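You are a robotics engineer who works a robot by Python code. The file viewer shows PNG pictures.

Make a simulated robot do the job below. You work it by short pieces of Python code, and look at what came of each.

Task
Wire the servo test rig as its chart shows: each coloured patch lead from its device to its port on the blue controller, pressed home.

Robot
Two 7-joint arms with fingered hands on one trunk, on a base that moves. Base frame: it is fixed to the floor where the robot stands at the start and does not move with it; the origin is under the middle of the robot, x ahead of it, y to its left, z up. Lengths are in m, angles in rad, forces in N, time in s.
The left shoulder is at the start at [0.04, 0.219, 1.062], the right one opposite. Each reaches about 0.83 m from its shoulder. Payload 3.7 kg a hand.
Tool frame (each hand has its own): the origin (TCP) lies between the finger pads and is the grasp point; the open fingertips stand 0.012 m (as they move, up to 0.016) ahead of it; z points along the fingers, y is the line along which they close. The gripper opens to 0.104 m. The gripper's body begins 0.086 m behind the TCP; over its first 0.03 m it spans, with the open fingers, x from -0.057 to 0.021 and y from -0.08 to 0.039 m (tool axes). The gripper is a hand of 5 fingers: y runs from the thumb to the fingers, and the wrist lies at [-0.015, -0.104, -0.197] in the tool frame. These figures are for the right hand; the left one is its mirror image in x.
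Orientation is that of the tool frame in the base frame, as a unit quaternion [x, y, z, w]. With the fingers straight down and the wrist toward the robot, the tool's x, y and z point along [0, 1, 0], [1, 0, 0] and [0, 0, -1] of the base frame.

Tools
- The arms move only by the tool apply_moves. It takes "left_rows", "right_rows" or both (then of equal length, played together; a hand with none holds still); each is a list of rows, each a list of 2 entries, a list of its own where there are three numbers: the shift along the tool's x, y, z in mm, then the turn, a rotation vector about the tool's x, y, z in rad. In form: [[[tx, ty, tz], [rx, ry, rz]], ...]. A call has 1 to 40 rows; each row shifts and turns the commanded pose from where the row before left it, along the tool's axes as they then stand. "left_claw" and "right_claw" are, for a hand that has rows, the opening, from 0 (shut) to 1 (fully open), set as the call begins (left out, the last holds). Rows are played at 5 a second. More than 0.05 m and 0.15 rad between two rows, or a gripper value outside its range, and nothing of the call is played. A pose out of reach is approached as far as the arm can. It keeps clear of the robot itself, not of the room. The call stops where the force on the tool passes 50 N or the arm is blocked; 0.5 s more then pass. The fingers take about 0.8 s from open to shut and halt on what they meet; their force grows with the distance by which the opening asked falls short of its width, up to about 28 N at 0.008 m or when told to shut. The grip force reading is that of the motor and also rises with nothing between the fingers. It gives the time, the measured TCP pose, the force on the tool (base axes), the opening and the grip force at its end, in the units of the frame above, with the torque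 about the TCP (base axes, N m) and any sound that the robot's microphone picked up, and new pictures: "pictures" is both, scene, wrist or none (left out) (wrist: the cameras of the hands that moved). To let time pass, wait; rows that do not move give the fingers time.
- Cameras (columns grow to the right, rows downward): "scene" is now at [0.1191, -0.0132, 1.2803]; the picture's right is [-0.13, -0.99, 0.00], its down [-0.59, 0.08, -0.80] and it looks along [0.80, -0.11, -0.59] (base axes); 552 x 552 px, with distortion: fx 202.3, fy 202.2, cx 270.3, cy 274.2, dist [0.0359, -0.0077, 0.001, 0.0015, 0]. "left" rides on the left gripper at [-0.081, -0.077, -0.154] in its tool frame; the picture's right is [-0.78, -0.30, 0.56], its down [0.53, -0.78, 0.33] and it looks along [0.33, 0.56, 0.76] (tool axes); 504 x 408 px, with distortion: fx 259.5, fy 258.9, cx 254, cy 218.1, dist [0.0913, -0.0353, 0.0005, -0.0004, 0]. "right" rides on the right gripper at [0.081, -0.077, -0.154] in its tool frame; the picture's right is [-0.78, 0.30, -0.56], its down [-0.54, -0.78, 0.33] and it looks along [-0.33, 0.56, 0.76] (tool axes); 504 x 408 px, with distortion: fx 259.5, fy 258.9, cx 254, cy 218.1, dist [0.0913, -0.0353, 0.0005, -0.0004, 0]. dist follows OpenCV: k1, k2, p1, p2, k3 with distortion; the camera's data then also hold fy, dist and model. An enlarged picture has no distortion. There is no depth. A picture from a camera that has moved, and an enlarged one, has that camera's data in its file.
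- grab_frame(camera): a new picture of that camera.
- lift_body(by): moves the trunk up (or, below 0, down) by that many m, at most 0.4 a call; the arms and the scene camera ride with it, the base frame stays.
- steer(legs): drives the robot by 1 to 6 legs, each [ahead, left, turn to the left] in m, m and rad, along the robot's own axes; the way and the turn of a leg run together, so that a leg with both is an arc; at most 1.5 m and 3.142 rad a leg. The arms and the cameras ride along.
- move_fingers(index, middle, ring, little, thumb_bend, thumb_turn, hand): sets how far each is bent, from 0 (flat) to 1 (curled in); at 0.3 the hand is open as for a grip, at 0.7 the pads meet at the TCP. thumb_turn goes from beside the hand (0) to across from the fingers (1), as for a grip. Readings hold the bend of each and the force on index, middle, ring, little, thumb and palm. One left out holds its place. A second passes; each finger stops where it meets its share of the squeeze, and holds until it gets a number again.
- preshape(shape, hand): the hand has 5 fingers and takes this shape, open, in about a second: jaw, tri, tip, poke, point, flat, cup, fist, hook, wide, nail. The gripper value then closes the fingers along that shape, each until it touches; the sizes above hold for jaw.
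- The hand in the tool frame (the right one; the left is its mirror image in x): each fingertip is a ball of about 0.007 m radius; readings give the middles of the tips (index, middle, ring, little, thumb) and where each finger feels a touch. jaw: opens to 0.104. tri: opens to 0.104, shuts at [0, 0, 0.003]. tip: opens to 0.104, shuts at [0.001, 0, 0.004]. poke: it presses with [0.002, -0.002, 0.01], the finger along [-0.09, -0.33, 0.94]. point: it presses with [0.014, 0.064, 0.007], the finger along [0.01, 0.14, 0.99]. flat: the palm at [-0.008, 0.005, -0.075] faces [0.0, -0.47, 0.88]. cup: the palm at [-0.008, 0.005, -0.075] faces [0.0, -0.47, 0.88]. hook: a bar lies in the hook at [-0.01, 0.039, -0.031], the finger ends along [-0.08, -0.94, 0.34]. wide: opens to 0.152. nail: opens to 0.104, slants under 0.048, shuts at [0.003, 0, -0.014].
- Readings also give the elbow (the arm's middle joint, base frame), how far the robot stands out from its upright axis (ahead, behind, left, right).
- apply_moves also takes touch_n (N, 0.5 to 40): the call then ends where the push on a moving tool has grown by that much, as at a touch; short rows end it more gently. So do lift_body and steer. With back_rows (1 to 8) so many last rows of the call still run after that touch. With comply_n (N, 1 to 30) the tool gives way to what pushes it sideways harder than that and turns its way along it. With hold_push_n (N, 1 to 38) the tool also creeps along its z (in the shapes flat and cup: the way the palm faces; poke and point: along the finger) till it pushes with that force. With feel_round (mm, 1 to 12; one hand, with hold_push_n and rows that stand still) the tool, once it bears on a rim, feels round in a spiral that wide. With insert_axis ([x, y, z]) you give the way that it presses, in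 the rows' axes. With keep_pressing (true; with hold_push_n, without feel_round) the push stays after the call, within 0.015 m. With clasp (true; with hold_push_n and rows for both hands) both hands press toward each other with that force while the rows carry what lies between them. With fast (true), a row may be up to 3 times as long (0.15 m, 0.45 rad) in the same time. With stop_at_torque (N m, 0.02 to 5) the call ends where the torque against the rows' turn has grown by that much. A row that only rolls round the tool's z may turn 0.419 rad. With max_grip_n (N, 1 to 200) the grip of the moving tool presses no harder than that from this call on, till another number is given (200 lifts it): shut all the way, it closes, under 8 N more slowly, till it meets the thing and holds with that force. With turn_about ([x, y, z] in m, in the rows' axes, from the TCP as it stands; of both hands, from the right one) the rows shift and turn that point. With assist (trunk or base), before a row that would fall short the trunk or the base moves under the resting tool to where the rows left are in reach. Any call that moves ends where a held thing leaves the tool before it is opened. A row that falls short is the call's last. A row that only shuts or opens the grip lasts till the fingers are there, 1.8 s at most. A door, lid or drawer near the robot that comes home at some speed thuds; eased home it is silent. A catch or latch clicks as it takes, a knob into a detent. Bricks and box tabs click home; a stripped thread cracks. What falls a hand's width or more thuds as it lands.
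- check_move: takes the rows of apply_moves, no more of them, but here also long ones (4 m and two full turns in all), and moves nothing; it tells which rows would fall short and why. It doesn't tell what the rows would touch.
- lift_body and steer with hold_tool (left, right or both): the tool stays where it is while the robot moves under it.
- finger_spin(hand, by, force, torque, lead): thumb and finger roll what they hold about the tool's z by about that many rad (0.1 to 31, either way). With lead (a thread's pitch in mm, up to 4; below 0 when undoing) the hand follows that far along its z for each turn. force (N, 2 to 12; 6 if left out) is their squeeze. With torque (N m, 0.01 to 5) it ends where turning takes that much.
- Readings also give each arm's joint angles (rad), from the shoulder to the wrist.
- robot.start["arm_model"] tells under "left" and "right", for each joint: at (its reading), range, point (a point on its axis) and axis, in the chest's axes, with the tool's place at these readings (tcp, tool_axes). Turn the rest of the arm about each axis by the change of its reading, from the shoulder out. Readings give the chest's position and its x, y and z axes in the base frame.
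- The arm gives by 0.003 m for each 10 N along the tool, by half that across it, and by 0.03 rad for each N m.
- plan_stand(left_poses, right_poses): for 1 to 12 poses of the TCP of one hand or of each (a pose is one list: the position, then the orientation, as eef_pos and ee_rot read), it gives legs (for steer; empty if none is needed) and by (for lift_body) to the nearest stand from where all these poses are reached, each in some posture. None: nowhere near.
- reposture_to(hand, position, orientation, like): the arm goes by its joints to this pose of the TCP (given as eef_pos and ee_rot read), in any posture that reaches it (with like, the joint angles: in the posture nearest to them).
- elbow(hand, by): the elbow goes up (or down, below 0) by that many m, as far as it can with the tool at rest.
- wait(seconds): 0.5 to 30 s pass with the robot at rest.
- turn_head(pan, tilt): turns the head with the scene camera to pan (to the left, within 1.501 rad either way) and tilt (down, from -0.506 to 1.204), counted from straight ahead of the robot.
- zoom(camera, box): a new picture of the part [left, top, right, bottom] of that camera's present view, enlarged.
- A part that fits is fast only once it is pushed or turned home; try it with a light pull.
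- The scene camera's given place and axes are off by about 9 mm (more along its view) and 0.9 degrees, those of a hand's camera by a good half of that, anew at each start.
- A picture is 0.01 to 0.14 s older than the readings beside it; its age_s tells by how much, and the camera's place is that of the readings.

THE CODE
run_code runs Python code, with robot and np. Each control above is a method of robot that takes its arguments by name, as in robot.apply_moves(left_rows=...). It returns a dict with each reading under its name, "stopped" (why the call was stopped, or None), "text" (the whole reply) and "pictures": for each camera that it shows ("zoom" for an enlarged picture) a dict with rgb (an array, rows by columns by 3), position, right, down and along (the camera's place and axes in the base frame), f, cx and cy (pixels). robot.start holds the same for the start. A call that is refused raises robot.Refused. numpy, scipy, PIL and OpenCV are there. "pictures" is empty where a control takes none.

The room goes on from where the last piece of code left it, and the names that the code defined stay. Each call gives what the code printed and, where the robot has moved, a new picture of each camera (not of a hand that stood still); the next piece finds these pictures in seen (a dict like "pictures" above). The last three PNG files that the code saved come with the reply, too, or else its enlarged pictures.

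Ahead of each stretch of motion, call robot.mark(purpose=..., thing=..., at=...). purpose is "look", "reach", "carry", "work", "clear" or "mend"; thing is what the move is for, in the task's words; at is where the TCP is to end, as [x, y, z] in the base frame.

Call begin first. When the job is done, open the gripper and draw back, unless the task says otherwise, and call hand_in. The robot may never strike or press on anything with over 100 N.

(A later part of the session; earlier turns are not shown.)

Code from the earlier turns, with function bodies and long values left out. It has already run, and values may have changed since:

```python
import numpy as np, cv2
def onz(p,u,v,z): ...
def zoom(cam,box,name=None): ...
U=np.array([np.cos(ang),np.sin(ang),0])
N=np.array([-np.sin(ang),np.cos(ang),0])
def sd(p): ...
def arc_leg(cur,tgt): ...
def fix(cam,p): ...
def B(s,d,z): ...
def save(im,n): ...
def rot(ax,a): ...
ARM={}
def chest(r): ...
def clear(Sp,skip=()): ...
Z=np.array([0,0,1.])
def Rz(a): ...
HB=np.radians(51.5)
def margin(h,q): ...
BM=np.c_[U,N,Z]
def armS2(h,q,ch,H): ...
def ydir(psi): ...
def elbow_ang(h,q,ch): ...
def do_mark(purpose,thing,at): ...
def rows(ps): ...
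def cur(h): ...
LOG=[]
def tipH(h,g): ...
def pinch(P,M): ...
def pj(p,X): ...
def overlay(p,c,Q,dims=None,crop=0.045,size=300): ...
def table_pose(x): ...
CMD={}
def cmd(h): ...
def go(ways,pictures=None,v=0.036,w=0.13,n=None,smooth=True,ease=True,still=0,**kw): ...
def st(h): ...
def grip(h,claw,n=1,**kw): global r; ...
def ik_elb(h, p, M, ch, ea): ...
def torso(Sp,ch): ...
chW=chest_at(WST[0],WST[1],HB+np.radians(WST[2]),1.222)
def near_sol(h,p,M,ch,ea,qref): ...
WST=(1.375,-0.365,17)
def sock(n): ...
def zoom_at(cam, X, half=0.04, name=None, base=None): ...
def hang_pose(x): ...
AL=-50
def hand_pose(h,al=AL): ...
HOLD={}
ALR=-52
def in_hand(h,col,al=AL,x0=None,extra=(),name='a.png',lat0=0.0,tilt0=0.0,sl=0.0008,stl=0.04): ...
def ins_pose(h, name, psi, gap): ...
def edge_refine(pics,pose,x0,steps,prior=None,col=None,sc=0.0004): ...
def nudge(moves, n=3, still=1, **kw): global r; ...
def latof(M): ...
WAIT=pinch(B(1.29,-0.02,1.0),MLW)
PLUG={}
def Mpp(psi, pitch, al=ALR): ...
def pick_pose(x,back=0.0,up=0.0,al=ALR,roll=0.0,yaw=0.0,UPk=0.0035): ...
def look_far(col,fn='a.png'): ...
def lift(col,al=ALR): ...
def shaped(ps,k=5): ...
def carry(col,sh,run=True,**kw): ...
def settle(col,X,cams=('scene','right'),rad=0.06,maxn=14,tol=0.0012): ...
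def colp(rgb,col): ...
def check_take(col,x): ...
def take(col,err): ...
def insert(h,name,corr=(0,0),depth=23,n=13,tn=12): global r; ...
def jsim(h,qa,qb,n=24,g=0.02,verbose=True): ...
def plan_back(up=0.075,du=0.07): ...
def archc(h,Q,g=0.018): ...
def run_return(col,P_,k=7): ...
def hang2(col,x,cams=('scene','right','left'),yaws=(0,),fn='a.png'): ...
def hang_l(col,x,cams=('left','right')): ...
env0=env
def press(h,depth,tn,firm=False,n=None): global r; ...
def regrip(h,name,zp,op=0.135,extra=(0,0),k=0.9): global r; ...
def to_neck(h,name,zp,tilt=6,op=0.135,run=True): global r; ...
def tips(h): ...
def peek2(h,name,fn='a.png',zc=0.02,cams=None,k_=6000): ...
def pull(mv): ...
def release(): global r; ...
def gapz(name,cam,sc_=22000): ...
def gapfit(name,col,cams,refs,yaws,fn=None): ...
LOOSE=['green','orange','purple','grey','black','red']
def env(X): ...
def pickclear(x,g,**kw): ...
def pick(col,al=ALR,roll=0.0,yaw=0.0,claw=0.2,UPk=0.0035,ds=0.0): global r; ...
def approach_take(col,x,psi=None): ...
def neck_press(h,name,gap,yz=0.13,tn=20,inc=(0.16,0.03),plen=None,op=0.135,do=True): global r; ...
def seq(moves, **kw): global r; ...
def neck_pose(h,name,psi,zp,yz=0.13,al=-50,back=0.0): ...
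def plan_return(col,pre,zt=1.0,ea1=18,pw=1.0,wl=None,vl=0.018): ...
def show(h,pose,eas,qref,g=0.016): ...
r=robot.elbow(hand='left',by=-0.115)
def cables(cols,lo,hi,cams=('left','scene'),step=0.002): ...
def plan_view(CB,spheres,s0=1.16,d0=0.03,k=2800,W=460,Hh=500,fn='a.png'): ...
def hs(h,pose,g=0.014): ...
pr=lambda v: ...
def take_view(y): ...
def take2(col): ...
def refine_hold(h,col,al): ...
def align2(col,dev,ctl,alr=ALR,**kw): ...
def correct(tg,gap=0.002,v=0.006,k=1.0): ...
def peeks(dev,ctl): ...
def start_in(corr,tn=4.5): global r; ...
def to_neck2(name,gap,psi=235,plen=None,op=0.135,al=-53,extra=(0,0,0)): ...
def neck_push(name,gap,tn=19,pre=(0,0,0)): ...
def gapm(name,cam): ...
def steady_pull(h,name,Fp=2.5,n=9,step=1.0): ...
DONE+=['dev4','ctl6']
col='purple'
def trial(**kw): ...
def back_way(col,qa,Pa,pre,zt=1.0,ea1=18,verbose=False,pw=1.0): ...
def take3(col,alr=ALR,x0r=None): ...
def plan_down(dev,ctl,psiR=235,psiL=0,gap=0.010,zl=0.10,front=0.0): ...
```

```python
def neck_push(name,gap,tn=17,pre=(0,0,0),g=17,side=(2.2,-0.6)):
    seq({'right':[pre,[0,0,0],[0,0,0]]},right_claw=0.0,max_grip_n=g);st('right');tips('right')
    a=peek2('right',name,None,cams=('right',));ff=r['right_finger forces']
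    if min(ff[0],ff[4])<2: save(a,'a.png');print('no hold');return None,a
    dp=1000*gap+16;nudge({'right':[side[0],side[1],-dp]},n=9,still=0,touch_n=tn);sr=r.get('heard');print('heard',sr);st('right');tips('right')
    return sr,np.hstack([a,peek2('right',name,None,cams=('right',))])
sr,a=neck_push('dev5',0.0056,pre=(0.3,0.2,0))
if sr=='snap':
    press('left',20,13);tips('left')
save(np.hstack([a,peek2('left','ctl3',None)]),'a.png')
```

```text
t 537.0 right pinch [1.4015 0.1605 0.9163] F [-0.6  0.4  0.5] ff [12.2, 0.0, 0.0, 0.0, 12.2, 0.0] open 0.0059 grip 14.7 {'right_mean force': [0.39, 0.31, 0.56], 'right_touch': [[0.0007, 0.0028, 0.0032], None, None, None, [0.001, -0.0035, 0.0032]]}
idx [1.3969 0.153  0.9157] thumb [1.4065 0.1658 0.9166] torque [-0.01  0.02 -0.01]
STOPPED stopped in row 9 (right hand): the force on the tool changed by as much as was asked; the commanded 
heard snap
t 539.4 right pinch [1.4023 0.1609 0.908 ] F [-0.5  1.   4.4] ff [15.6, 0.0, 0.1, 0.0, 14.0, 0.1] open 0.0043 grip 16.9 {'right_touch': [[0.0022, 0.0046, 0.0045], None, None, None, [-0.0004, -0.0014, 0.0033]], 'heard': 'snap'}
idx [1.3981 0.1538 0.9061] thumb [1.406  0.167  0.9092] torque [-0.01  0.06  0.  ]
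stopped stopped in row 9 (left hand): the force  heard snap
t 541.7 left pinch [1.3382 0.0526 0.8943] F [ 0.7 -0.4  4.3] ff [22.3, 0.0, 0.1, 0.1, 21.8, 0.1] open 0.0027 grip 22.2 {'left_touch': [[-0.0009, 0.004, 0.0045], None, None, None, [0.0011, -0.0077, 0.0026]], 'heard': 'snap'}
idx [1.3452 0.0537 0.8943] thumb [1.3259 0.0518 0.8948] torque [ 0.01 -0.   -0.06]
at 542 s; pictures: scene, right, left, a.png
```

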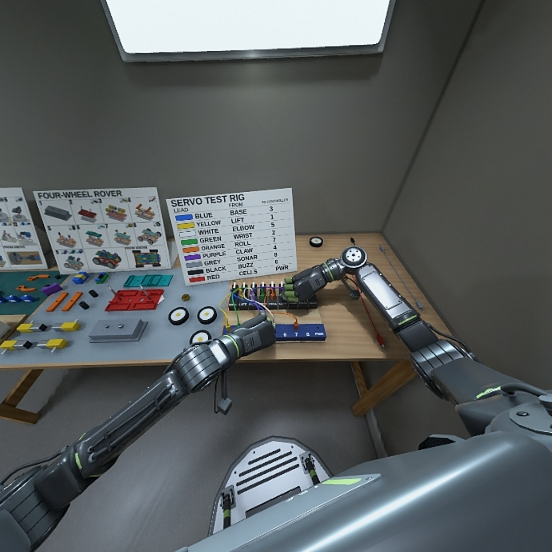

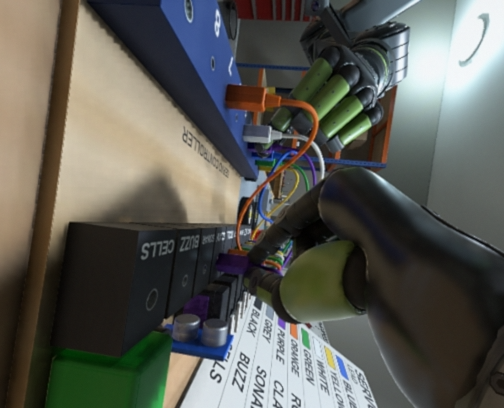

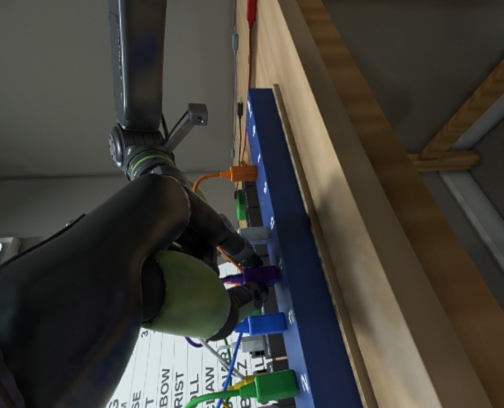

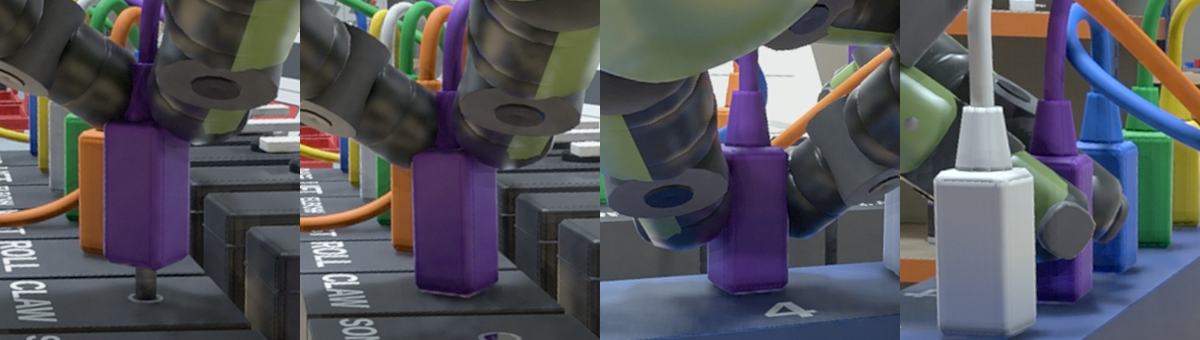

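```python
do_mark('clear',col+' lead',cur('left')[0])
r=robot.apply_moves(left_rows=[[[0,0,0],[0,0,0]]]*2,right_rows=[[[0,0,0],[0,0,0]]]*2,left_claw=0.135,right_claw=0.16);LOG.append(r);st('left');st('right');print(r.get('heard'))
DONE+=['dev5','ctl3'];LOOSE.remove('purple');prev='purple'
save(np.hstack([gapz('dev5','right'),gapz('ctl3','left'),gapz('ctl2','left')]),'a.png')
print(WST,chW,r['robot x, y, heading'],r['stands out'],HB)
q=zoom_at('scene',B(1.37,0.11,0.92),0.13);save(cv2.resize(q['rgb'],(600,600)),'b.png')
```

```text
t 544.1 left pinch [1.3383 0.0516 0.8965] F [-2.1 -0.6 -0.1] ff [2.7, 0.1, 0.0, 0.0, 0.1, 0.0] open 0.0152 grip 0.0 {'left_mean force': [-1.26, 0.27, 0.58], 'left_touch': [[-0.0017, 0.0268, -0.0065], None, None, None, None]}
t 544.1 right pinch [1.4018 0.1599 0.9073] F [-0.2  0.3 -0.1] ff [0.0, 0.0, 0.1, 0.1, 0.1, 0.1] open 0.0162 grip 0.0 {'right_mean force': [-0.25, 0.08, 0.66]}
None
(1.375, -0.365, 17) (array([ 1.1069, -0.8332,  1.222 ]), array([[ 0.3665, -0.9304,  0.    ],
       [ 0.9304,  0.3665,  0.    ],
       [ 0.    ,  0.    ,  1.    ]])) [1.0943, -0.8309, 1.192] [0.519, 0.302, 0.402, 0.459] 0.8988445647770797
at 544 s; pictures: scene, right, left, a.png, b.png
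```

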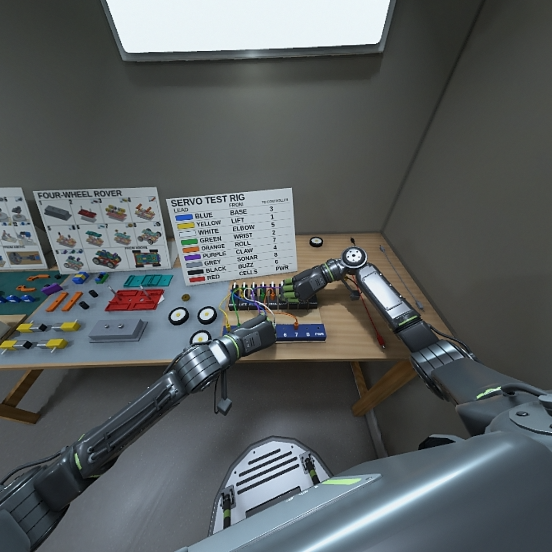

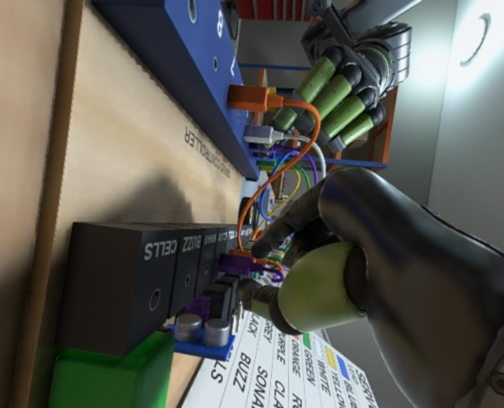

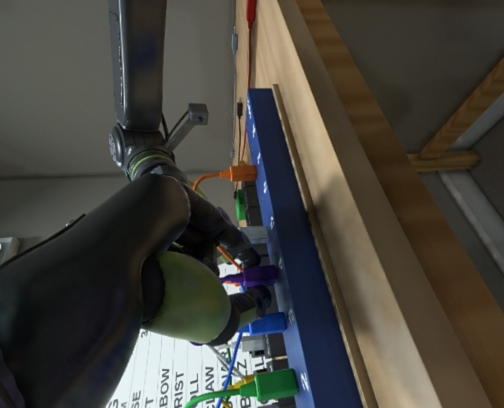

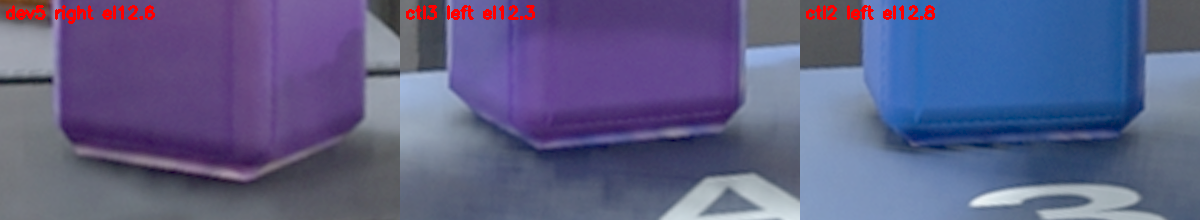

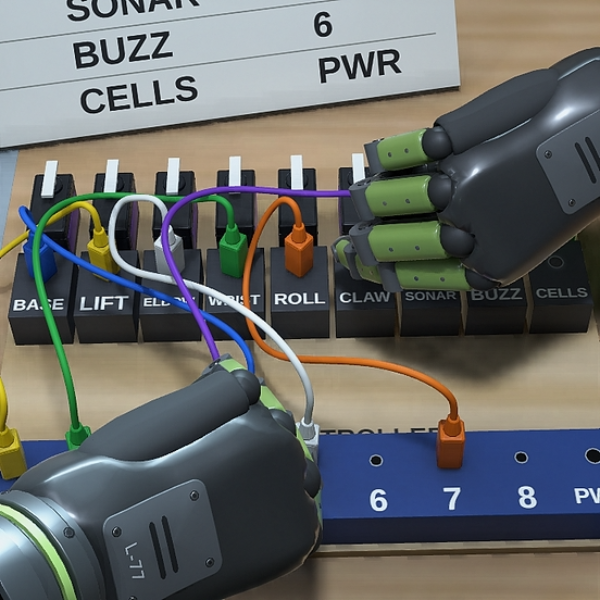

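```python
def mkch(s,d,hd,z=1.222):
    a=HB+np.radians(hd);P=B(s,d,z);return P+0.007*np.array([np.cos(a),np.sin(a),0]),Rz(a)
print(sd(chest(r)[0]),sd(np.r_[r['robot x, y, heading'][:2],0]))
def okrange(h,pose,ch,qref,eas,g=0.016):
    good=[];q4=None
    for ea in eas:
        o=ik_elb(h,*pose,ch,ea)
        if not o: return 'OUT'
        q=min(o,key=lambda q:np.abs(q-qref)[4:].sum());Sp=armS2(h,q,ch,tipH(h,g))[0];E=env0(Sp[:,:3]);arm=slice(56,None);q4=q[3]
        if (E['wall']-Sp[:,3])[arm].min()>0.03 and (E['table']-Sp[:,3])[arm].min()>0.025 and torso(Sp[np.r_[:56,59:72]],ch).min()>0.025 and margin(h,q)>0.08 and abs(q[5])>0.45: good.append(ea)
    return '%s q4 %.2f'%((good[0],good[-1]) if good else None,q4)
QP=np.array([0,0,0,0,-0.2,-1.4,2.2]);QD=np.array([0,0,0,0,1.7,-1.4,-2.2]);QL=np.array([0,0,0,0,0.6,-0.8,-0.7])
Mh=rot(ydir(340),np.radians(30))@Mpp(235,90)
keys=[('grey','right',pick_pose(PLUG['grey']),QP),('black','right',pick_pose(PLUG['black']),QP),('red','right',pick_pose(PLUG['red']),QP),('hang','right',pinch(B(1.43,0.125,1.245),Mh),QD),
 ('dev6','right',neck_pose('right','dev6',235,0.90,0.0,-55),QD),('dev8','right',neck_pose('right','dev8',235,0.90,0.0,-55),QD),('dev8n','right',neck_pose('right','dev8',235,0.915,0.13,-53),QD),
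 ('ctl5','left',neck_pose('left','ctl5',0,0.90,0.1),QL),('ctl8','left',neck_pose('left','ctl8',-10,0.90,0.1),QL),('ctl5hi','left',neck_pose('left','ctl5',0,1.0,0.1,back=0.02),QL)]
def evalstand(s,d,hd,z=1.222):
    ch_=mkch(s,d,hd,z);print((s,d,hd,z),' | '.join(k+' '+okrange(h,ps,ch_,qr,range(-10,80,10)) for k,h,ps,qr in keys))
for a in((1.374,-0.371,17),(1.374,-0.371,32),(1.374,-0.32,17),(1.374,-0.32,30),(1.374,-0.28,17),(1.40,-0.33,35)): evalstand(*a)
```

```text
[ 1.3738 -0.3642  1.2172] [ 1.3737 -0.3711  0.    ]
(1.374, -0.371, 17, 1.222) grey OUT | black OUT | red (0, 70) q4 1.39 | hang (30, 60) q4 2.01 | dev6 (10, 70) q4 1.54 | dev8 (20, 70) q4 1.48 | dev8n (20, 70) q4 1.41 | ctl5 (30, 70) q4 1.93 | ctl8 (60, 70) q4 1.72 | ctl5hi (30, 70) q4 2.16
(1.374, -0.371, 32, 1.222) grey (-10, 70) q4 0.70 | black OUT | red (-10, 70) q4 1.61 | hang (30, 60) q4 2.16 | dev6 (20, 70) q4 1.71 | dev8 (30, 70) q4 1.64 | dev8n (30, 70) q4 1.57 | ctl5 (60, 70) q4 1.74 | ctl8 None q4 1.53 | ctl5hi (50, 70) q4 1.98
(1.374, -0.32, 17, 1.222) grey (-10, 70) q4 0.85 | black OUT | red (0, 70) q4 1.63 | hang (30, 50) q4 2.18 | dev6 (10, 70) q4 1.75 | dev8 (20, 60) q4 1.70 | dev8n (20, 60) q4 1.64 | ctl5 (40, 70) q4 2.09 | ctl8 (50, 70) q4 1.89 | ctl5hi None q4 2.33
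(1.374, -0.32, 30, 1.222) grey (-10, 70) q4 1.07 | black (-10, 70) q4 0.75 | red (0, 70) q4 1.79 | hang (20, 50) q4 2.30 | dev6 (20, 70) q4 1.89 | dev8 (30, 70) q4 1.81 | dev8n (30, 70) q4 1.76 | ctl5 (40, 70) q4 1.95 | ctl8 None q4 1.75 | ctl5hi None q4 2.18
(1.374, -0.28, 17, 1.222) grey (-10, 70) q4 1.13 | black (-10, 70) q4 0.78 | red (10, 70) q4 1.79 | hang (30, 50) q4 2.31 | dev6 (10, 60) q4 1.91 | dev8 (20, 50) q4 1.85 | dev8n (20, 50) q4 1.80 | ctl5 None q4 2.20 | ctl8 None q4 2.00 | ctl5hi None q4 2.44
(1.4, -0.33, 35, 1.222) grey (-10, 70) q4 1.12 | black (-10, 70) q4 0.81 | red (0, 70) q4 1.81 | hang (20, 50) q4 2.32 | dev6 (10, 70) q4 1.91 | dev8 (20, 60) q4 1.85 | dev8n (30, 60) q4 1.79 | ctl5 (40, 70) q4 1.89 | ctl8 None q4 1.71 | ctl5hi (50, 70) q4 2.12
at 544 s; pictures: none, as the robot has not moved
```

```python
ch=chest(r)
for nm,ps in(('ctl8',neck_pose('left','ctl8',-10,0.90,0.1)),('ctl7',neck_pose('left','ctl7',0,0.90,0.1))):
    for ea in(40,50,60,70):
        q=near_sol('left',*ps,ch,ea,QL);Sp=armS2('left',q,ch,tipH('left',0.016))[0];idx=np.r_[:56,59:72];t_=torso(Sp[idx],ch);print(nm,ea,np.round(q,2),'margin %.2f'%margin('left',q),'torso %.3f'%t_.min(),idx[t_.argmin()])
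print(ARM['left'].keys(),np.round(ARM['left'].get('rng',ARM['left'].get('lim',0)),2))
for a in((1.42,-0.30,22),(1.45,-0.31,25),(1.45,-0.31,35),(1.48,-0.32,35),(1.45,-0.33,25,1.15),(1.42,-0.33,25,1.12)): evalstand(*a)
```

```text
ctl8 40 [ 0.63  0.04 -1.28  1.74  0.48 -0.75 -0.84] margin 0.44 torso 0.014 59
ctl8 50 [ 0.76  0.07 -1.4   1.74  0.44 -0.69 -0.66] margin 0.47 torso 0.026 59
ctl8 60 [ 0.89  0.08 -1.53  1.74  0.39 -0.64 -0.45] margin 0.49 torso 0.036 59
ctl8 70 [ 1.01  0.08 -1.66  1.74  0.31 -0.59 -0.22] margin 0.48 torso 0.045 59
ctl7 40 [ 0.6   0.09 -1.3   1.83  0.22 -0.83 -0.57] margin 0.49 torso 0.022 59
ctl7 50 [ 0.74  0.12 -1.42  1.83  0.19 -0.8  -0.38] margin 0.52 torso 0.032 59
ctl7 60 [ 0.87  0.13 -1.55  1.83  0.14 -0.78 -0.18] margin 0.53 torso 0.042 59
ctl7 70 [ 1.    0.12 -1.68  1.83  0.1  -0.76  0.02] margin 0.53 torso 0.050 59
dict_keys(['at', 'ax', 'pt', 'tcp', 'T', 'rng']) [[-1.15  2.97]
 [-0.4   2.57]
 [-2.57  2.57]
 [ 0.03  2.51]
 [-2.86  2.86]
 [-2.01  2.01]
 [-3.    3.  ]]
(1.42, -0.3, 22, 1.222) grey (-10, 60) q4 1.17 | black (-10, 70) q4 0.77 | red (0, 70) q4 1.76 | hang (30, 50) q4 2.30 | dev6 (0, 50) q4 1.91 | dev8 (20, 40) q4 1.87 | dev8n (20, 40) q4 1.82 | ctl5 (40, 70) q4 2.15 | ctl8 (40, 70) q4 1.98 | ctl5hi None q4 2.40
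(1.45, -0.31, 25, 1.222) grey (-10, 50) q4 1.21 | black (-10, 70) q4 0.77 | red (0, 60) q4 1.75 | hang (30, 50) q4 2.29 | dev6 (0, 40) q4 1.90 | dev8 (10, 40) q4 1.89 | dev8n (10, 40) q4 1.84 | ctl5 (30, 70) q4 2.11 | ctl8 (40, 70) q4 1.97 | ctl5hi (30, 70) q4 2.35
(1.45, -0.31, 35, 1.222) grey (-10, 50) q4 1.33 | black (-10, 70) q4 1.00 | red (0, 60) q4 1.87 | hang (30, 50) q4 2.38 | dev6 (10, 50) q4 2.01 | dev8 (20, 40) q4 1.97 | dev8n (20, 40) q4 1.92 | ctl5 (30, 70) q4 1.99 | ctl8 (50, 70) q4 1.86 | ctl5hi (30, 70) q4 2.23
(1.48, -0.32, 35, 1.222) grey (-10, 40) q4 1.32 | black (-10, 70) q4 0.93 | red (0, 60) q4 1.82 | hang (30, 50) q4 2.34 | dev6 (0, 40) q4 1.97 | dev8 (10, 40) q4 1.96 | dev8n (10, 40) q4 1.91 | ctl5 (30, 70) q4 1.97 | ctl8 (40, 70) q4 1.85 | ctl5hi (30, 70) q4 2.20
(1.45, -0.33, 25, 1.15) grey (30, 40) q4 1.25 | black (-10, 70) q4 0.80 | red (50, 60) q4 1.81 | hang (30, 50) q4 2.05 | dev6 None q4 1.96 | dev8 None q4 1.94 | dev8n None q4 1.88 | ctl5 (30, 70) q4 2.18 | ctl8 (40, 70) q4 2.03 | ctl5hi (30, 70) q4 2.34
(1.42, -0.33, 25, 1.12) grey (40, 50) q4 1.25 | black (-10, 70) q4 0.86 | red (70, 70) q4 1.87 | hang (30, 60) q4 1.97 | dev6 None q4 1.99 | dev8 None q4 1.95 | dev8n None q4 1.89 | ctl5 (30, 70) q4 2.19 | ctl8 (50, 70) q4 2.02 | ctl5hi (40, 70) q4 2.32
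at 544 s; pictures: none, as the robot has not moved
```

```python
q=zoom('scene',[180,350,450,552],'a.png') if False else None
base=robot.grab_frame(camera='scene')['pictures']['scene']
qz=robot.zoom(camera='scene',box=[170,340,450,552])['pictures']['zoom']
save(qz['rgb'],'a.png');print(qz['rgb'].shape)
```

```text
(552, 552, 3)
at 544 s; pictures: a.png
```

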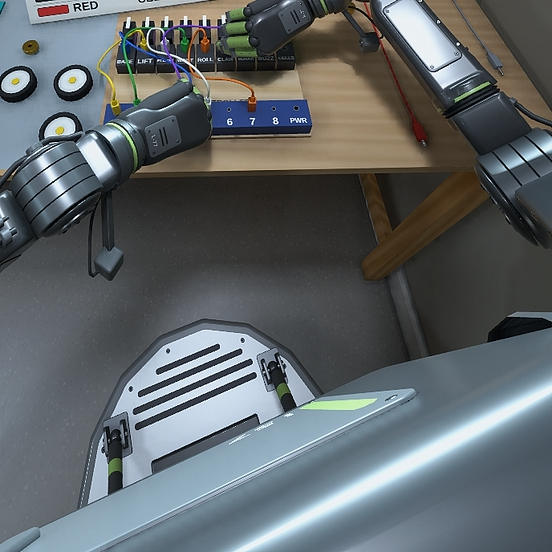

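```python
qz=fix(qz,'scene') if False else qz
for u in((372,281),(362,265),(384,275)): print('leg',np.round(sd(onz(qz,*u,0.0)),3))
for z_ in(0.2,0.3):
    print([np.round(sd(onz(qz,*u,z_))[:2],2).tolist() for u in((205,320),(250,327),(300,360),(130,365))])
for a in((1.374,-0.305,17),(1.374,-0.27,17)): evalstand(*a)
col='grey';x=PLUG[col]
for roll,yaw in((0,0),(0,-8),(0,8),(-8,0)): print(roll,yaw,{k:v for k,v in clear(np.c_[tipH('right',0.018)[:,:3]@pick_pose(x,roll=roll,yaw=yaw)[1].T+pick_pose(x,roll=roll,yaw=yaw)[0],tipH('right',0.018)[:,3]]).items() if k in('wall','table','back')})
```

```text
leg [ 1.871 -0.02   0.   ]
leg [1.853 0.02  0.   ]
leg [ 1.91  -0.006  0.   ]
[[1.38, -0.13], [1.49, -0.14], [1.59, -0.2], [1.21, -0.21]]
[[1.38, -0.14], [1.48, -0.15], [1.58, -0.2], [1.23, -0.21]]
(1.374, -0.305, 17, 1.222) grey (-10, 70) q4 0.97 | black (-10, 70) q4 0.46 | red (0, 70) q4 1.69 | hang (30, 50) q4 2.23 | dev6 (10, 60) q4 1.81 | dev8 (20, 60) q4 1.76 | dev8n (20, 60) q4 1.70 | ctl5 None q4 2.13 | ctl8 None q4 1.93 | ctl5hi None q4 2.37
(1.374, -0.27, 17, 1.222) grey (-10, 70) q4 1.18 | black (-10, 70) q4 0.87 | red (10, 70) q4 1.83 | hang (30, 50) q4 2.34 | dev6 (10, 60) q4 1.94 | dev8 (20, 50) q4 1.88 | dev8n (20, 50) q4 1.83 | ctl5 None q4 2.22 | ctl8 None q4 2.02 | ctl5hi None q4 2.47
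0 0 {'table': (0.001, 0), 'wall': (0.0055, 18)}
0 -8 {'table': (0.001, 0), 'wall': (0.0086, 18)}
0 8 {'table': (0.001, 0), 'wall': (-0.0054, 33)}
-8 0 {'table': (-0.0015, 0), 'wall': (0.0104, 18)}
at 544 s; pictures: none, as the robot has not moved
```

```python
DRV=0.07;YG=-10
pre_true=pick_pose(x,0.03,0.02,yaw=YG);pre=(pre_true[0]-DRV*N-0.022*U,pre_true[1]);CMD.clear()
FS=(0.06,0.14,0.28,0.52,0.8)
pl,Ml=cur('left');ll=latof(Ml)
wl=[cmd('left'),(pl+0.012*ll-0.002*U+0.001*Z,Ml),(pl+0.026*ll-0.002*U+0.005*Z,Ml),(pl+0.05*ll+0.03*Z,Ml),WAIT]
P_,Q=plan_return(col,pre,pw=0.97,wl=wl,vl=0.014)
c=robot.check_move(left_rows=rows(P_['left']),right_rows=rows(P_['right']))['text'].split('\n')[0];print(c)
print(sd(pre[0]),max(elbow_ang('right',q,chest(r)) for q in Q['right']))
```

```text
left 36 rows; end q [ 0.69  0.61 -1.04  2.46  0.61 -1.1  -0.65] elbow 54 min|q6| 0.72 {'table': (0.0373, 0, 0), 'ctl': (0.007, 0, 0), 'plugs': (-0.0022, 0, 0), 'torso': (0.038, 47, 9), 'margin': (0.05, 0, 14)}
right 36 rows; end q [ 0.56  0.44  0.25  1.2  -0.46 -1.29  1.82] elbow 14 min|q6| 1.27 {'table': (0.0446, 0, 36), 'dev': (0.0177, 0, 0), 'servo': (0.0035, 0, 0), 'plugs': (0.0042, 0, 0), 'wall': (0.0338, 18, 36)}
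want [ 0.55  0.48  0.19  1.2  -0.41 -1.31  1.87]
every row is in reach
[1.8099 0.3401 0.904 ] 48.30058947485548
at 544 s; pictures: scene
```

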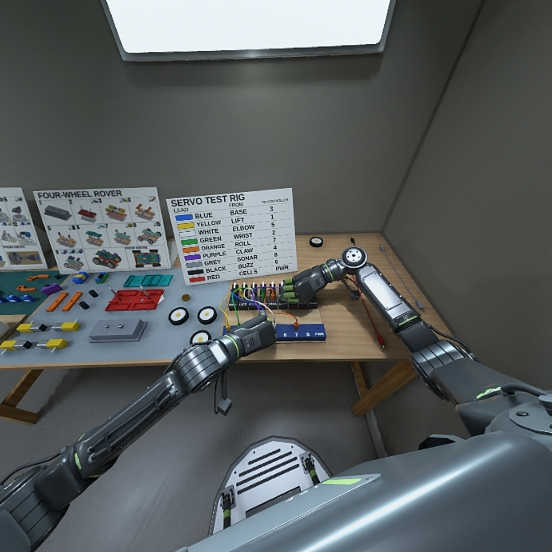

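```python
run_return(col,P_,k=6);print(r.get('heard'))
q=zoom_at('right',B(1.85,0.44,0.856),0.09);im=q['rgb'].copy()
for s_ in(1.875,1.885,1.895):
    cv2.polylines(im,[np.round(pj(q,np.array([B(s_,d_,0.851) for d_ in(0.3,0.56)]))).astype(np.int32)],False,(255,0,0) if s_==1.885 else (0,255,255),1,cv2.LINE_AA)
save(np.hstack([(255*(im/255.)**0.7).astype(np.uint8),(255*(q['rgb']/255.)**0.7).astype(np.uint8)]),'a.png')
q=zoom_at('scene',B(1.37,0.11,0.9),0.13);save(cv2.resize(q['rgb'],(600,600)),'b.png')
```

```text
left off by [ 0.0001  0.0003 -0.003 ] 0.003
[-0.  -0.1  0.4] [ 0.4 -0.2 -0.6] None
left off by [ 0.0007  0.0019 -0.0023] 0.005
t 552.3 right pinch [1.8089 0.3411 0.9022] F [-0.4  0.8 -0.1] ff [0.0, 0.1, 0.0, 0.0, 0.0, 0.0] open 0.0193 grip 0.1 {}
[ 0.557  0.412  0.297  1.222 -0.49  -1.285  1.791] elbow 10 [ 1.6519 -0.0655  0.9814]
None
at 552 s; pictures: scene, right, left, a.png, b.png
```

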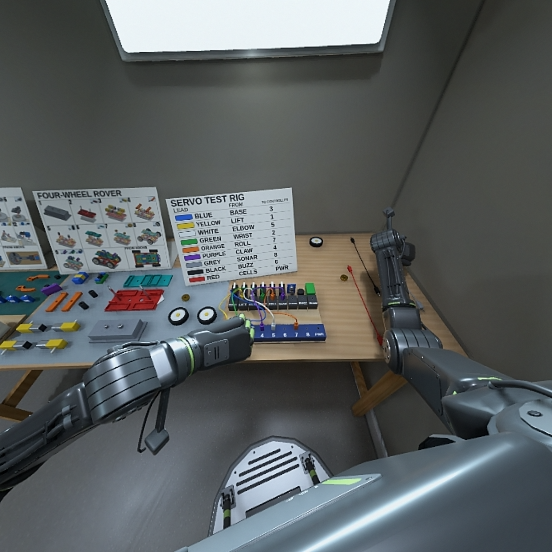

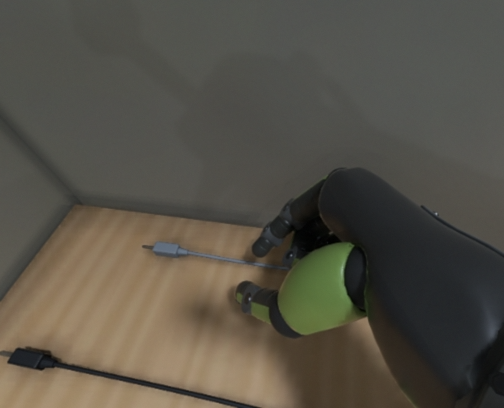

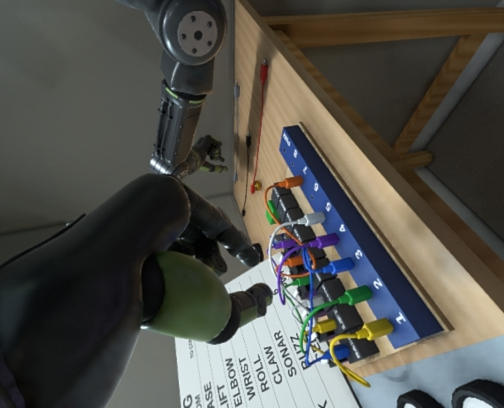

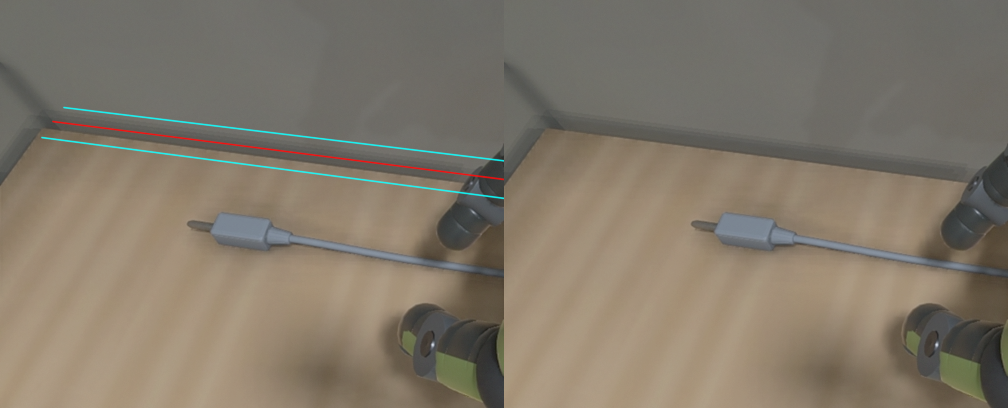

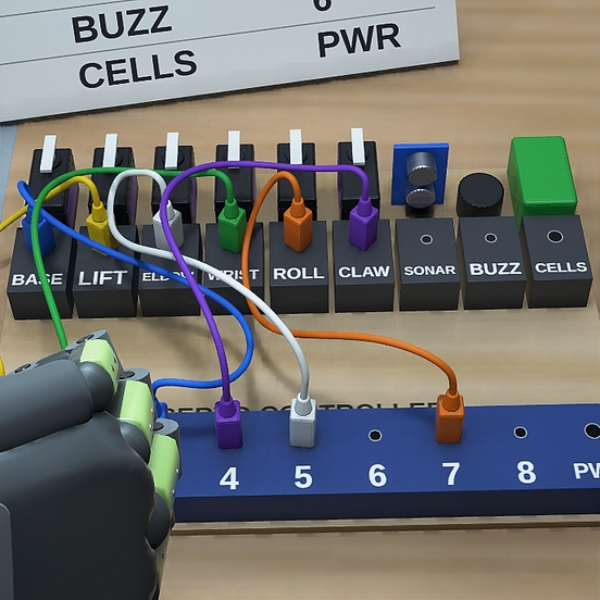

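```python
HOME=list(r['robot x, y, heading']);print(HOME)
def drive(tgt):
    global r
    c_=r['robot x, y, heading'];leg=arc_leg(c_,tgt);print('leg',np.round(leg,4));r=robot.steer(legs=[leg]);LOG.append(r);CMD.clear()
    print(r['stopped'],r.get('heard'),r['robot x, y, heading'],'off',np.round(np.array(r['robot x, y, heading'])-tgt,4));st('right');st('left')
do_mark('reach',col+' lead',cur('right')[0]+DRV*N)
drive(np.r_[np.array(HOME[:2])+DRV*N[:2],HOME[2]])
look_far(col)
```

```text
[1.0943, -0.8309, 1.192]
leg [ 0.067  -0.0202  0.    ]
None None [1.1424, -0.7743, 1.193] off [0.0045 0.0018 0.001 ]
t 553.9 right pinch [1.8103 0.4121 0.9013] F [-0.2 -0.3 -0.2] ff [0.1, 0.0, 0.2, 0.1, 0.1, 0.0] open 0.0193 grip 0.0 {}
t 553.9 left pinch [1.2898 0.0532 0.9983] F [-0.5 -0.4  0. ] ff [0.0, 0.2, 0.0, 0.1, 0.0, 0.0] open 0.0128 grip 0.1 {}
grey was [ 1.8342  0.4338 92.9815] now [ 1.8364  0.434  91.1427] 26
at 554 s; pictures: scene, right, left, a.png
```

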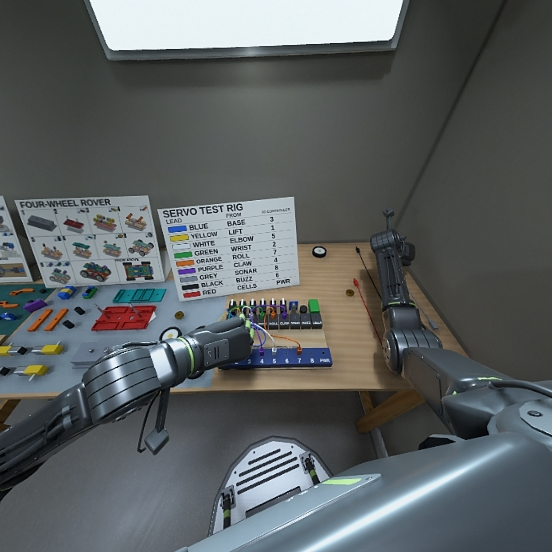

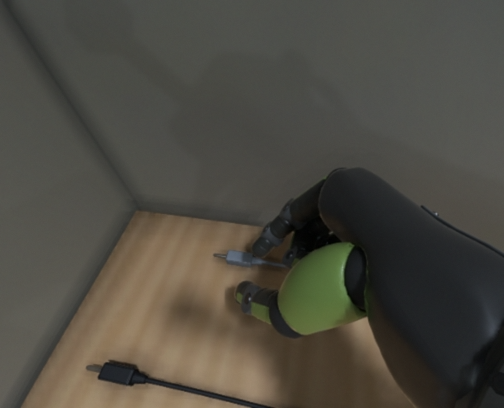

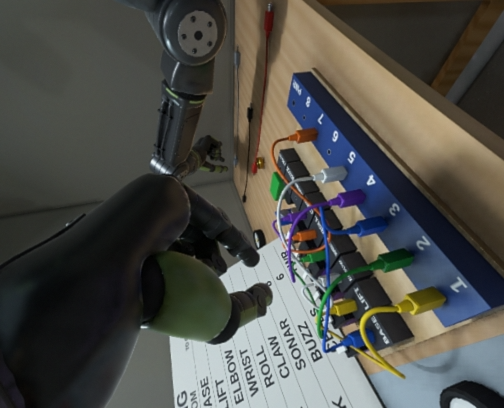

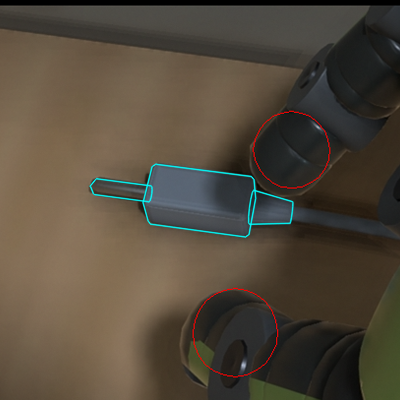

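```python
def lift2(col,al=ALR,dv=(-0.02,-0.012,0.09)):
    x=PLUG[col];p,M=cur('right');c,Q=table_pose(x);Q0=hand_pose('right',al)[1];x0=Q0.T@(M.T@(c-p)-[0,0,0.003])
    e=p+BM@np.array(dv);do_mark('carry',col+' lead',e)
    go({'right':[(p+0.025*Z+BM@np.array(dv)*[0.15,0.15,0],M),(e,M)]},v=0.018);st('right')
    HOLD['right']=in_hand('right',col,al,x0=np.r_[x0[0],0,x0[2],0,0,-0.03],lat0=x0[2]);print('expected',x0*1000)
x=PLUG[col];H=tipH('right',0.018);p,M=pick_pose(x,yaw=-8);print(clear(np.c_[H[:,:3]@M.T+p,H[:,3]]))
do_mark('reach',col+' lead',p)
ok=pick(col,yaw=-8,claw=0.17)
if ok and 0.002<r['right_opening']<0.012: lift2(col)
```

```text
{'table': (0.001, 0), 'wall': (0.0073, 18)}
right off by [-0.0021 -0.0007  0.0007] 0.003
STOPPED stopped in row 6 (right hand): the force on the tool changed by as much as was asked; the 
t 557.6 right pinch [1.8354 0.4326 0.8604] F [0.5 0.8 1.6] ff [0.0, 0.1, 0.1, 0.1, 1.1, 0.0] open 0.0176 grip 0.0 {'right_touch': [None, None, None, None, [-0.0061, -0.02, 0.0108]]}
t 559.5 right pinch [1.8364 0.43   0.8596] F [-0.3  1.   0.7] ff [10.5, 0.0, 0.0, 0.0, 11.1, 0.0] open 0.0059 grip 11.0 {'right_mean force': [-0.29, 0.06, 1.48], 'right_touch': [[0.0009, 0.0044, 0.004], None, None, None, [0.0013, -0.0068, 0.0031]]}
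t 561.6 right pinch [1.8175 0.4183 0.9487] F [ 0.2 -0.9  0.7] ff [10.0, 0.1, 0.0, 0.1, 10.1, 0.0] open 0.0064 grip 11.0 {'right_touch': [[0.001, 0.0037, 0.0038], None, None, None, [0.001, -0.0065, 0.0026]]}
in hand right mm [ 5.7 -1.7  3.6] deg [-4.4  1.1 -5.4] score 21 tip [1.8171 0.4498 0.9455]
expected [ 3.939  -0.4336  3.3769]
at 562 s; pictures: scene, right, a.png
```

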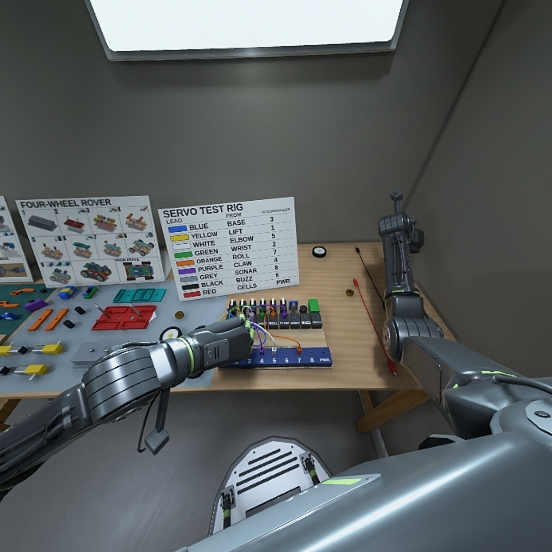

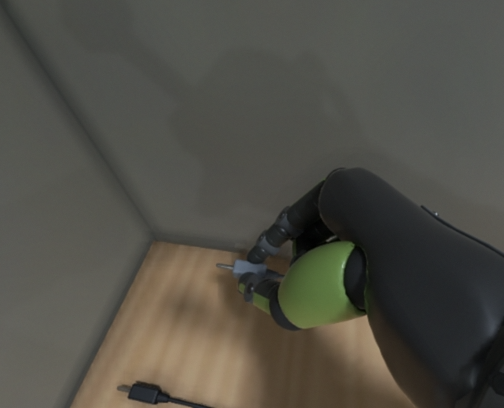

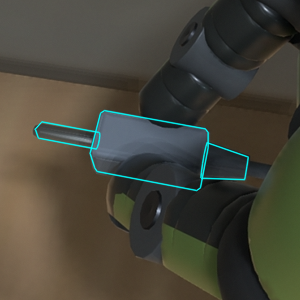

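```python
do_mark('carry',col+' lead',cur('right')[0]-DRV*N)
drive(np.array(HOME))
P0=sd(cur('right')[0]+cur('right')[1]@[0,0,0.003]);PLUG_TRUE=dict(PLUG);PLUG[col]=np.array([P0[0],P0[1]+0.005,91.0])
P_=carry(col,sh=1.43,run=False)
print([np.round(sd(p),3).tolist() for p,M in P_['right'][::4]])
```

```text
leg [-0.0701  0.0238 -0.001 ]
None None [1.0962, -0.8311, 1.188] off [ 0.0019 -0.0002 -0.004 ]
t 563.4 right pinch [1.8143 0.3435 0.9509] F [-0.9  0.3 -0.5] ff [10.0, 0.0, 0.1, 0.0, 10.0, 0.0] open 0.0064 grip 11.0 {'right_touch': [[0.002, 0.0036, 0.0043], None, None, None, [0.0018, -0.0073, 0.0027]]}
t 563.4 left pinch [ 1.2876 -0.022   0.999 ] F [ 1.3 -0.2  0. ] ff [0.0, 0.0, 0.0, 0.0, 0.0, 0.0] open 0.0128 grip 0.0 {}
right 39 rows; end q [ 1.1   0.64 -0.09  1.99  1.63 -1.9  -1.74] elbow 24 min|q6| 1.36 {'wall': (0.0336, 18, 0), 'margin': (0.11, 0, 38)}
every row is in reach 39
[[1.814, 0.342, 0.953], [1.784, 0.316, 1.002], [1.75, 0.281, 1.105], [1.687, 0.267, 1.156], [1.62, 0.258, 1.182], [1.562, 0.249, 1.201], [1.521, 0.233, 1.217], [1.49, 0.205, 1.231], [1.463, 0.172, 1.24], [1.439, 0.135, 1.245]]
at 564 s; pictures: scene, right, left
```

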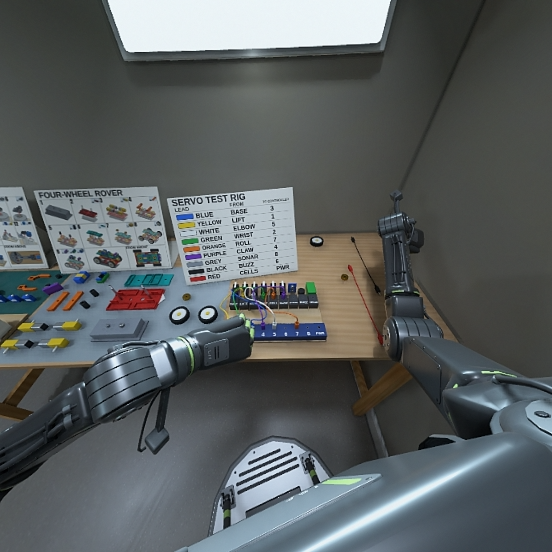

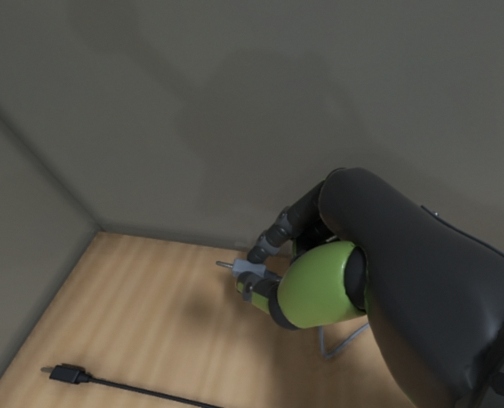

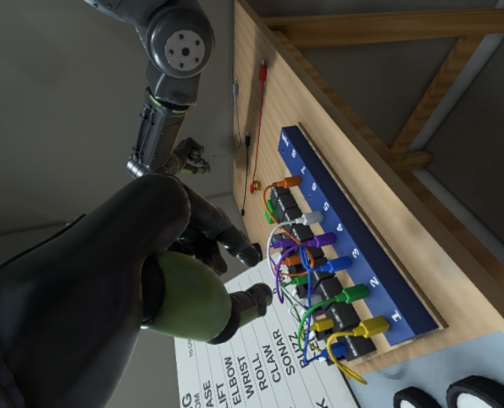

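```python
P_=carry(col,sh=1.43,run=True)
try:
    Xb=settle(col,B(1.403,0.135,1.019),rad=0.025,maxn=8)
except Exception as e: print(e)
xb2=hang2(col,np.r_[1.403,0.135,1.02,0.04,0,-20],cams=('scene','right'),yaws=(0,20,-20))
print(sd(Xb))
```

```text
right 39 rows; end q [ 1.1   0.64 -0.09  1.99  1.63 -1.9  -1.74] elbow 24 min|q6| 1.36 {'wall': (0.0336, 18, 0), 'margin': (0.11, 0, 38)}
every row is in reach 39
t 571.6 right pinch [1.4306 0.1249 1.2445] F [-0.6  0.6 -1.4] ff [9.9, 0.0, 0.1, 0.0, 9.7, 0.0] open 0.0074 grip 11.1 {'right_touch': [[0.0008, 0.004, 0.0041], None, None, None, [0.001, -0.0061, 0.0035]]}
[1.133, 0.81, -0.241, 1.993, 1.728, -1.716, -1.758] [ 1.7267 -0.0011  1.1434]
settled after 6 [1.4044 0.1398 1.0295] 0.0015
hang [ 1.4048  0.1348  1.0256  0.0844 -0.0593 -7.0222] sc 38
[1.4044 0.1398 1.0295]
at 575 s; pictures: scene, right, a.png
```

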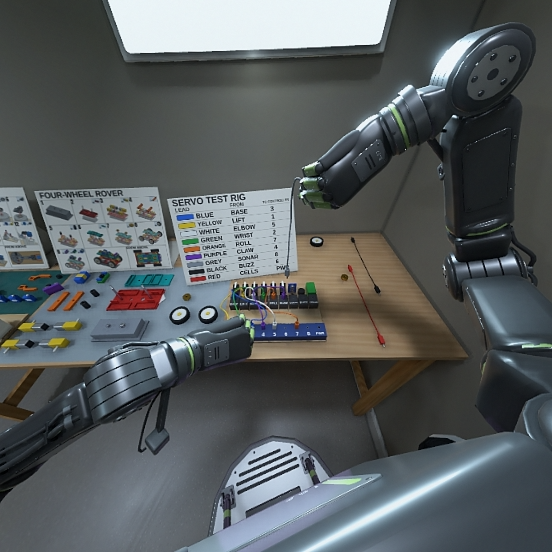

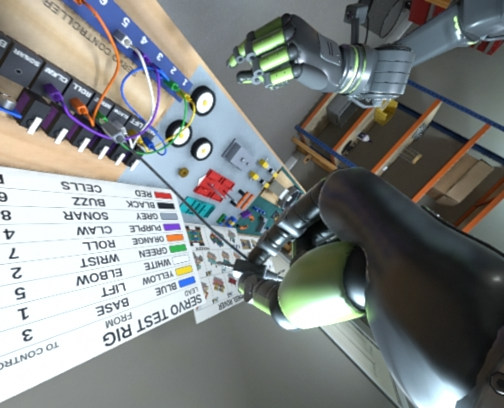

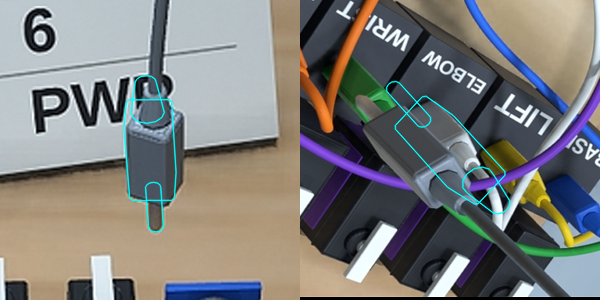

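```python
def hang3(col,x,cams=('scene','right'),fn='a.png',rng=0.008):
    Xb=B(*x[:3]);pics=[zoom_at(c,Xb,0.04) for c in cams];pr=lambda y:0.5*((y[3]/0.08)**2+(y[4]/0.08)**2);res=[]
    for dd in(-rng,0,rng):
        for dz in(-0.005,0.003):
            for dy in(0,-25):
                y=np.array(x,float)+[0,dd,dz,0,0,dy];y,sc=edge_refine(pics,hang_pose,y,[.003,.003,.003,.05,.05,10],pr,col,0.0012);res.append((sc,y))
    res.sort(key=lambda a:-a[0]);best=None
    for sc,y in res[:3]:
        y,sc=edge_refine(pics,hang_pose,y,[.002,.002,.002,.04,.04,8],pr,col,0.0007);y,sc=edge_refine(pics,hang_pose,y,[.001,.001,.001,.03,.03,4],pr,col,0.0004)
        if best is None or sc>best[1]: best=(y,sc)
    y,sc=best;y[5]=(y[5]+45)%90-45
    save(np.hstack([overlay(p,*hang_pose(y),crop=0.035,size=300) for p in pics]),fn);print('hang',np.round(y,4),'sc %.0f'%sc);return y
xb2=hang3(col,np.r_[1.404,0.143,1.02,0.02,0,-15],rng=0.004)
```

```text
hang [  1.4065   0.141    1.0199   0.0487  -0.0035 -27.6429] sc 57
at 575 s; pictures: a.png
```

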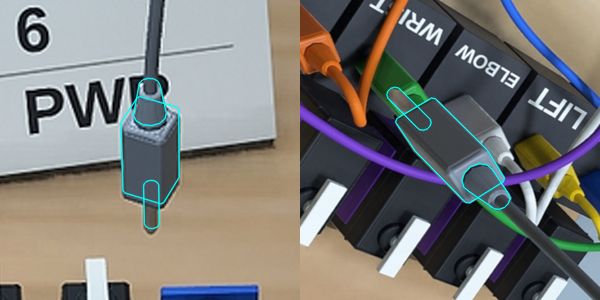

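```python
xb,err=approach_take(col,xb2+[-0.0005,-0.001,0.001,0,0,0],psi=-26)
take_view(xb)
```

```text
left 11 rows; end q [ 1.08  0.17 -1.12  1.55  1.46 -0.87 -1.52] elbow 57 min|q6| 0.87 {'torso': (0.05, 47, 0), 'margin': (0.05, 0, 0)}
every row is in reach
plug [  1.4065   0.1383   1.0217   0.05    -0.0122 -28.9223] sc 49 err [-0.4 -2.9  1.3]
from the tips' middle: along y 1.5, ahead -3.0, up 0.6
at 578 s; pictures: scene, left, a.png
```

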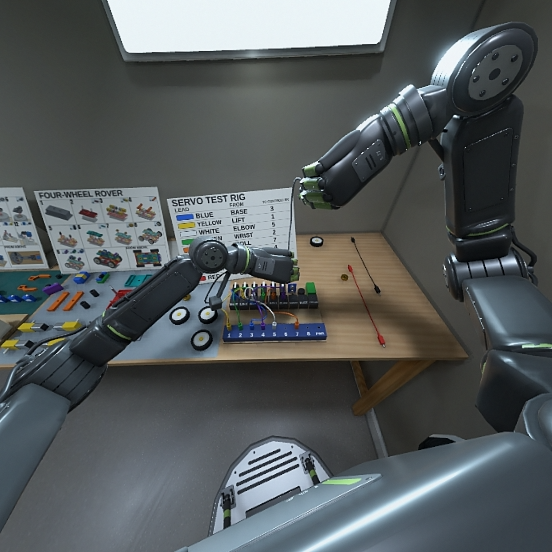

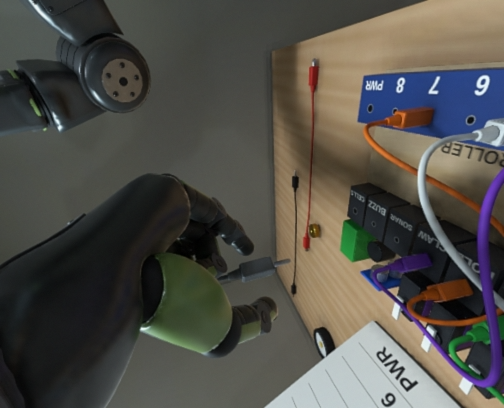

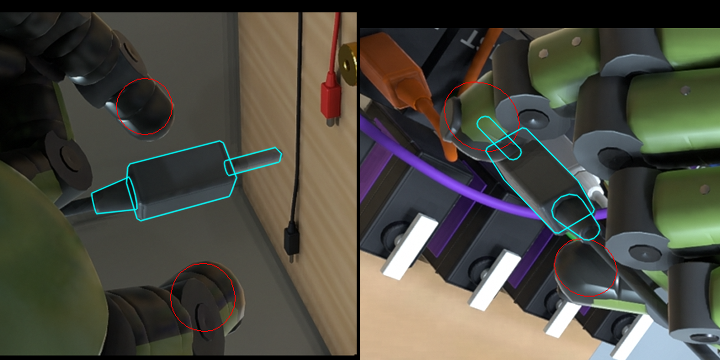

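```python
def take3(col,alr=ALR,pre=(0,0,0)):
    seq({'left':[pre]+[[0,0,0]]*4},left_claw=0.0,max_grip_n=7);ff=r['left_finger forces'];st('left')
    if min(ff[0],ff[4])<2.5: return False
    grip('left',0.0,n=2,max_grip_n=22);st('left');tips('left');ff=r['left_finger forces']
    if min(ff[0],ff[4])<10: return False
    HOLD['left']=in_hand('left',col,AL,name=None)
    save(np.hstack([refine_hold('left',col,AL),refine_hold('right',col,alr)]),'b.png');return True
if take3(col,pre=(-0.3,-2.0,1.0)):
    for pl in(0,-8):
        P_=plan_down('dev6','ctl7',psiR=235,psiL=pl,gap=0.007)
        p,M=ins_pose('left','ctl7',pl,-0.015);H=tipH('left',0.005);print(pl,clear(np.c_[H[:,:3]@M.T+p,H[:,3]]))
    p,M=ins_pose('right','dev6',235,-0.009);H=tipH('right',0.008);print(clear(np.c_[H[:,:3]@M.T+p,H[:,3]]))
    q=zoom_at('left',B(1.46,0.195,0.89),0.06);q2=zoom_at('scene',B(1.46,0.195,0.89),0.06);save(np.hstack([cv2.resize(q['rgb'],(504,408)),cv2.resize(q2['rgb'],(408,408))]),'a.png')
```

```text
t 579.4 left pinch [1.4068 0.1393 1.0229] F [-0.2  0.5 -0.5] ff [1.2, 0.1, 0.0, 0.0, 1.2, 0.1] open 0.0071 grip 3.4 {'left_mean force': [-0.23, 0.06, 0.03], 'left_touch': [[-0.0004, 0.0072, 0.0041], None, None, None, [0.0, -0.0042, 0.0032]]}
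at 579 s; pictures: scene, left
```

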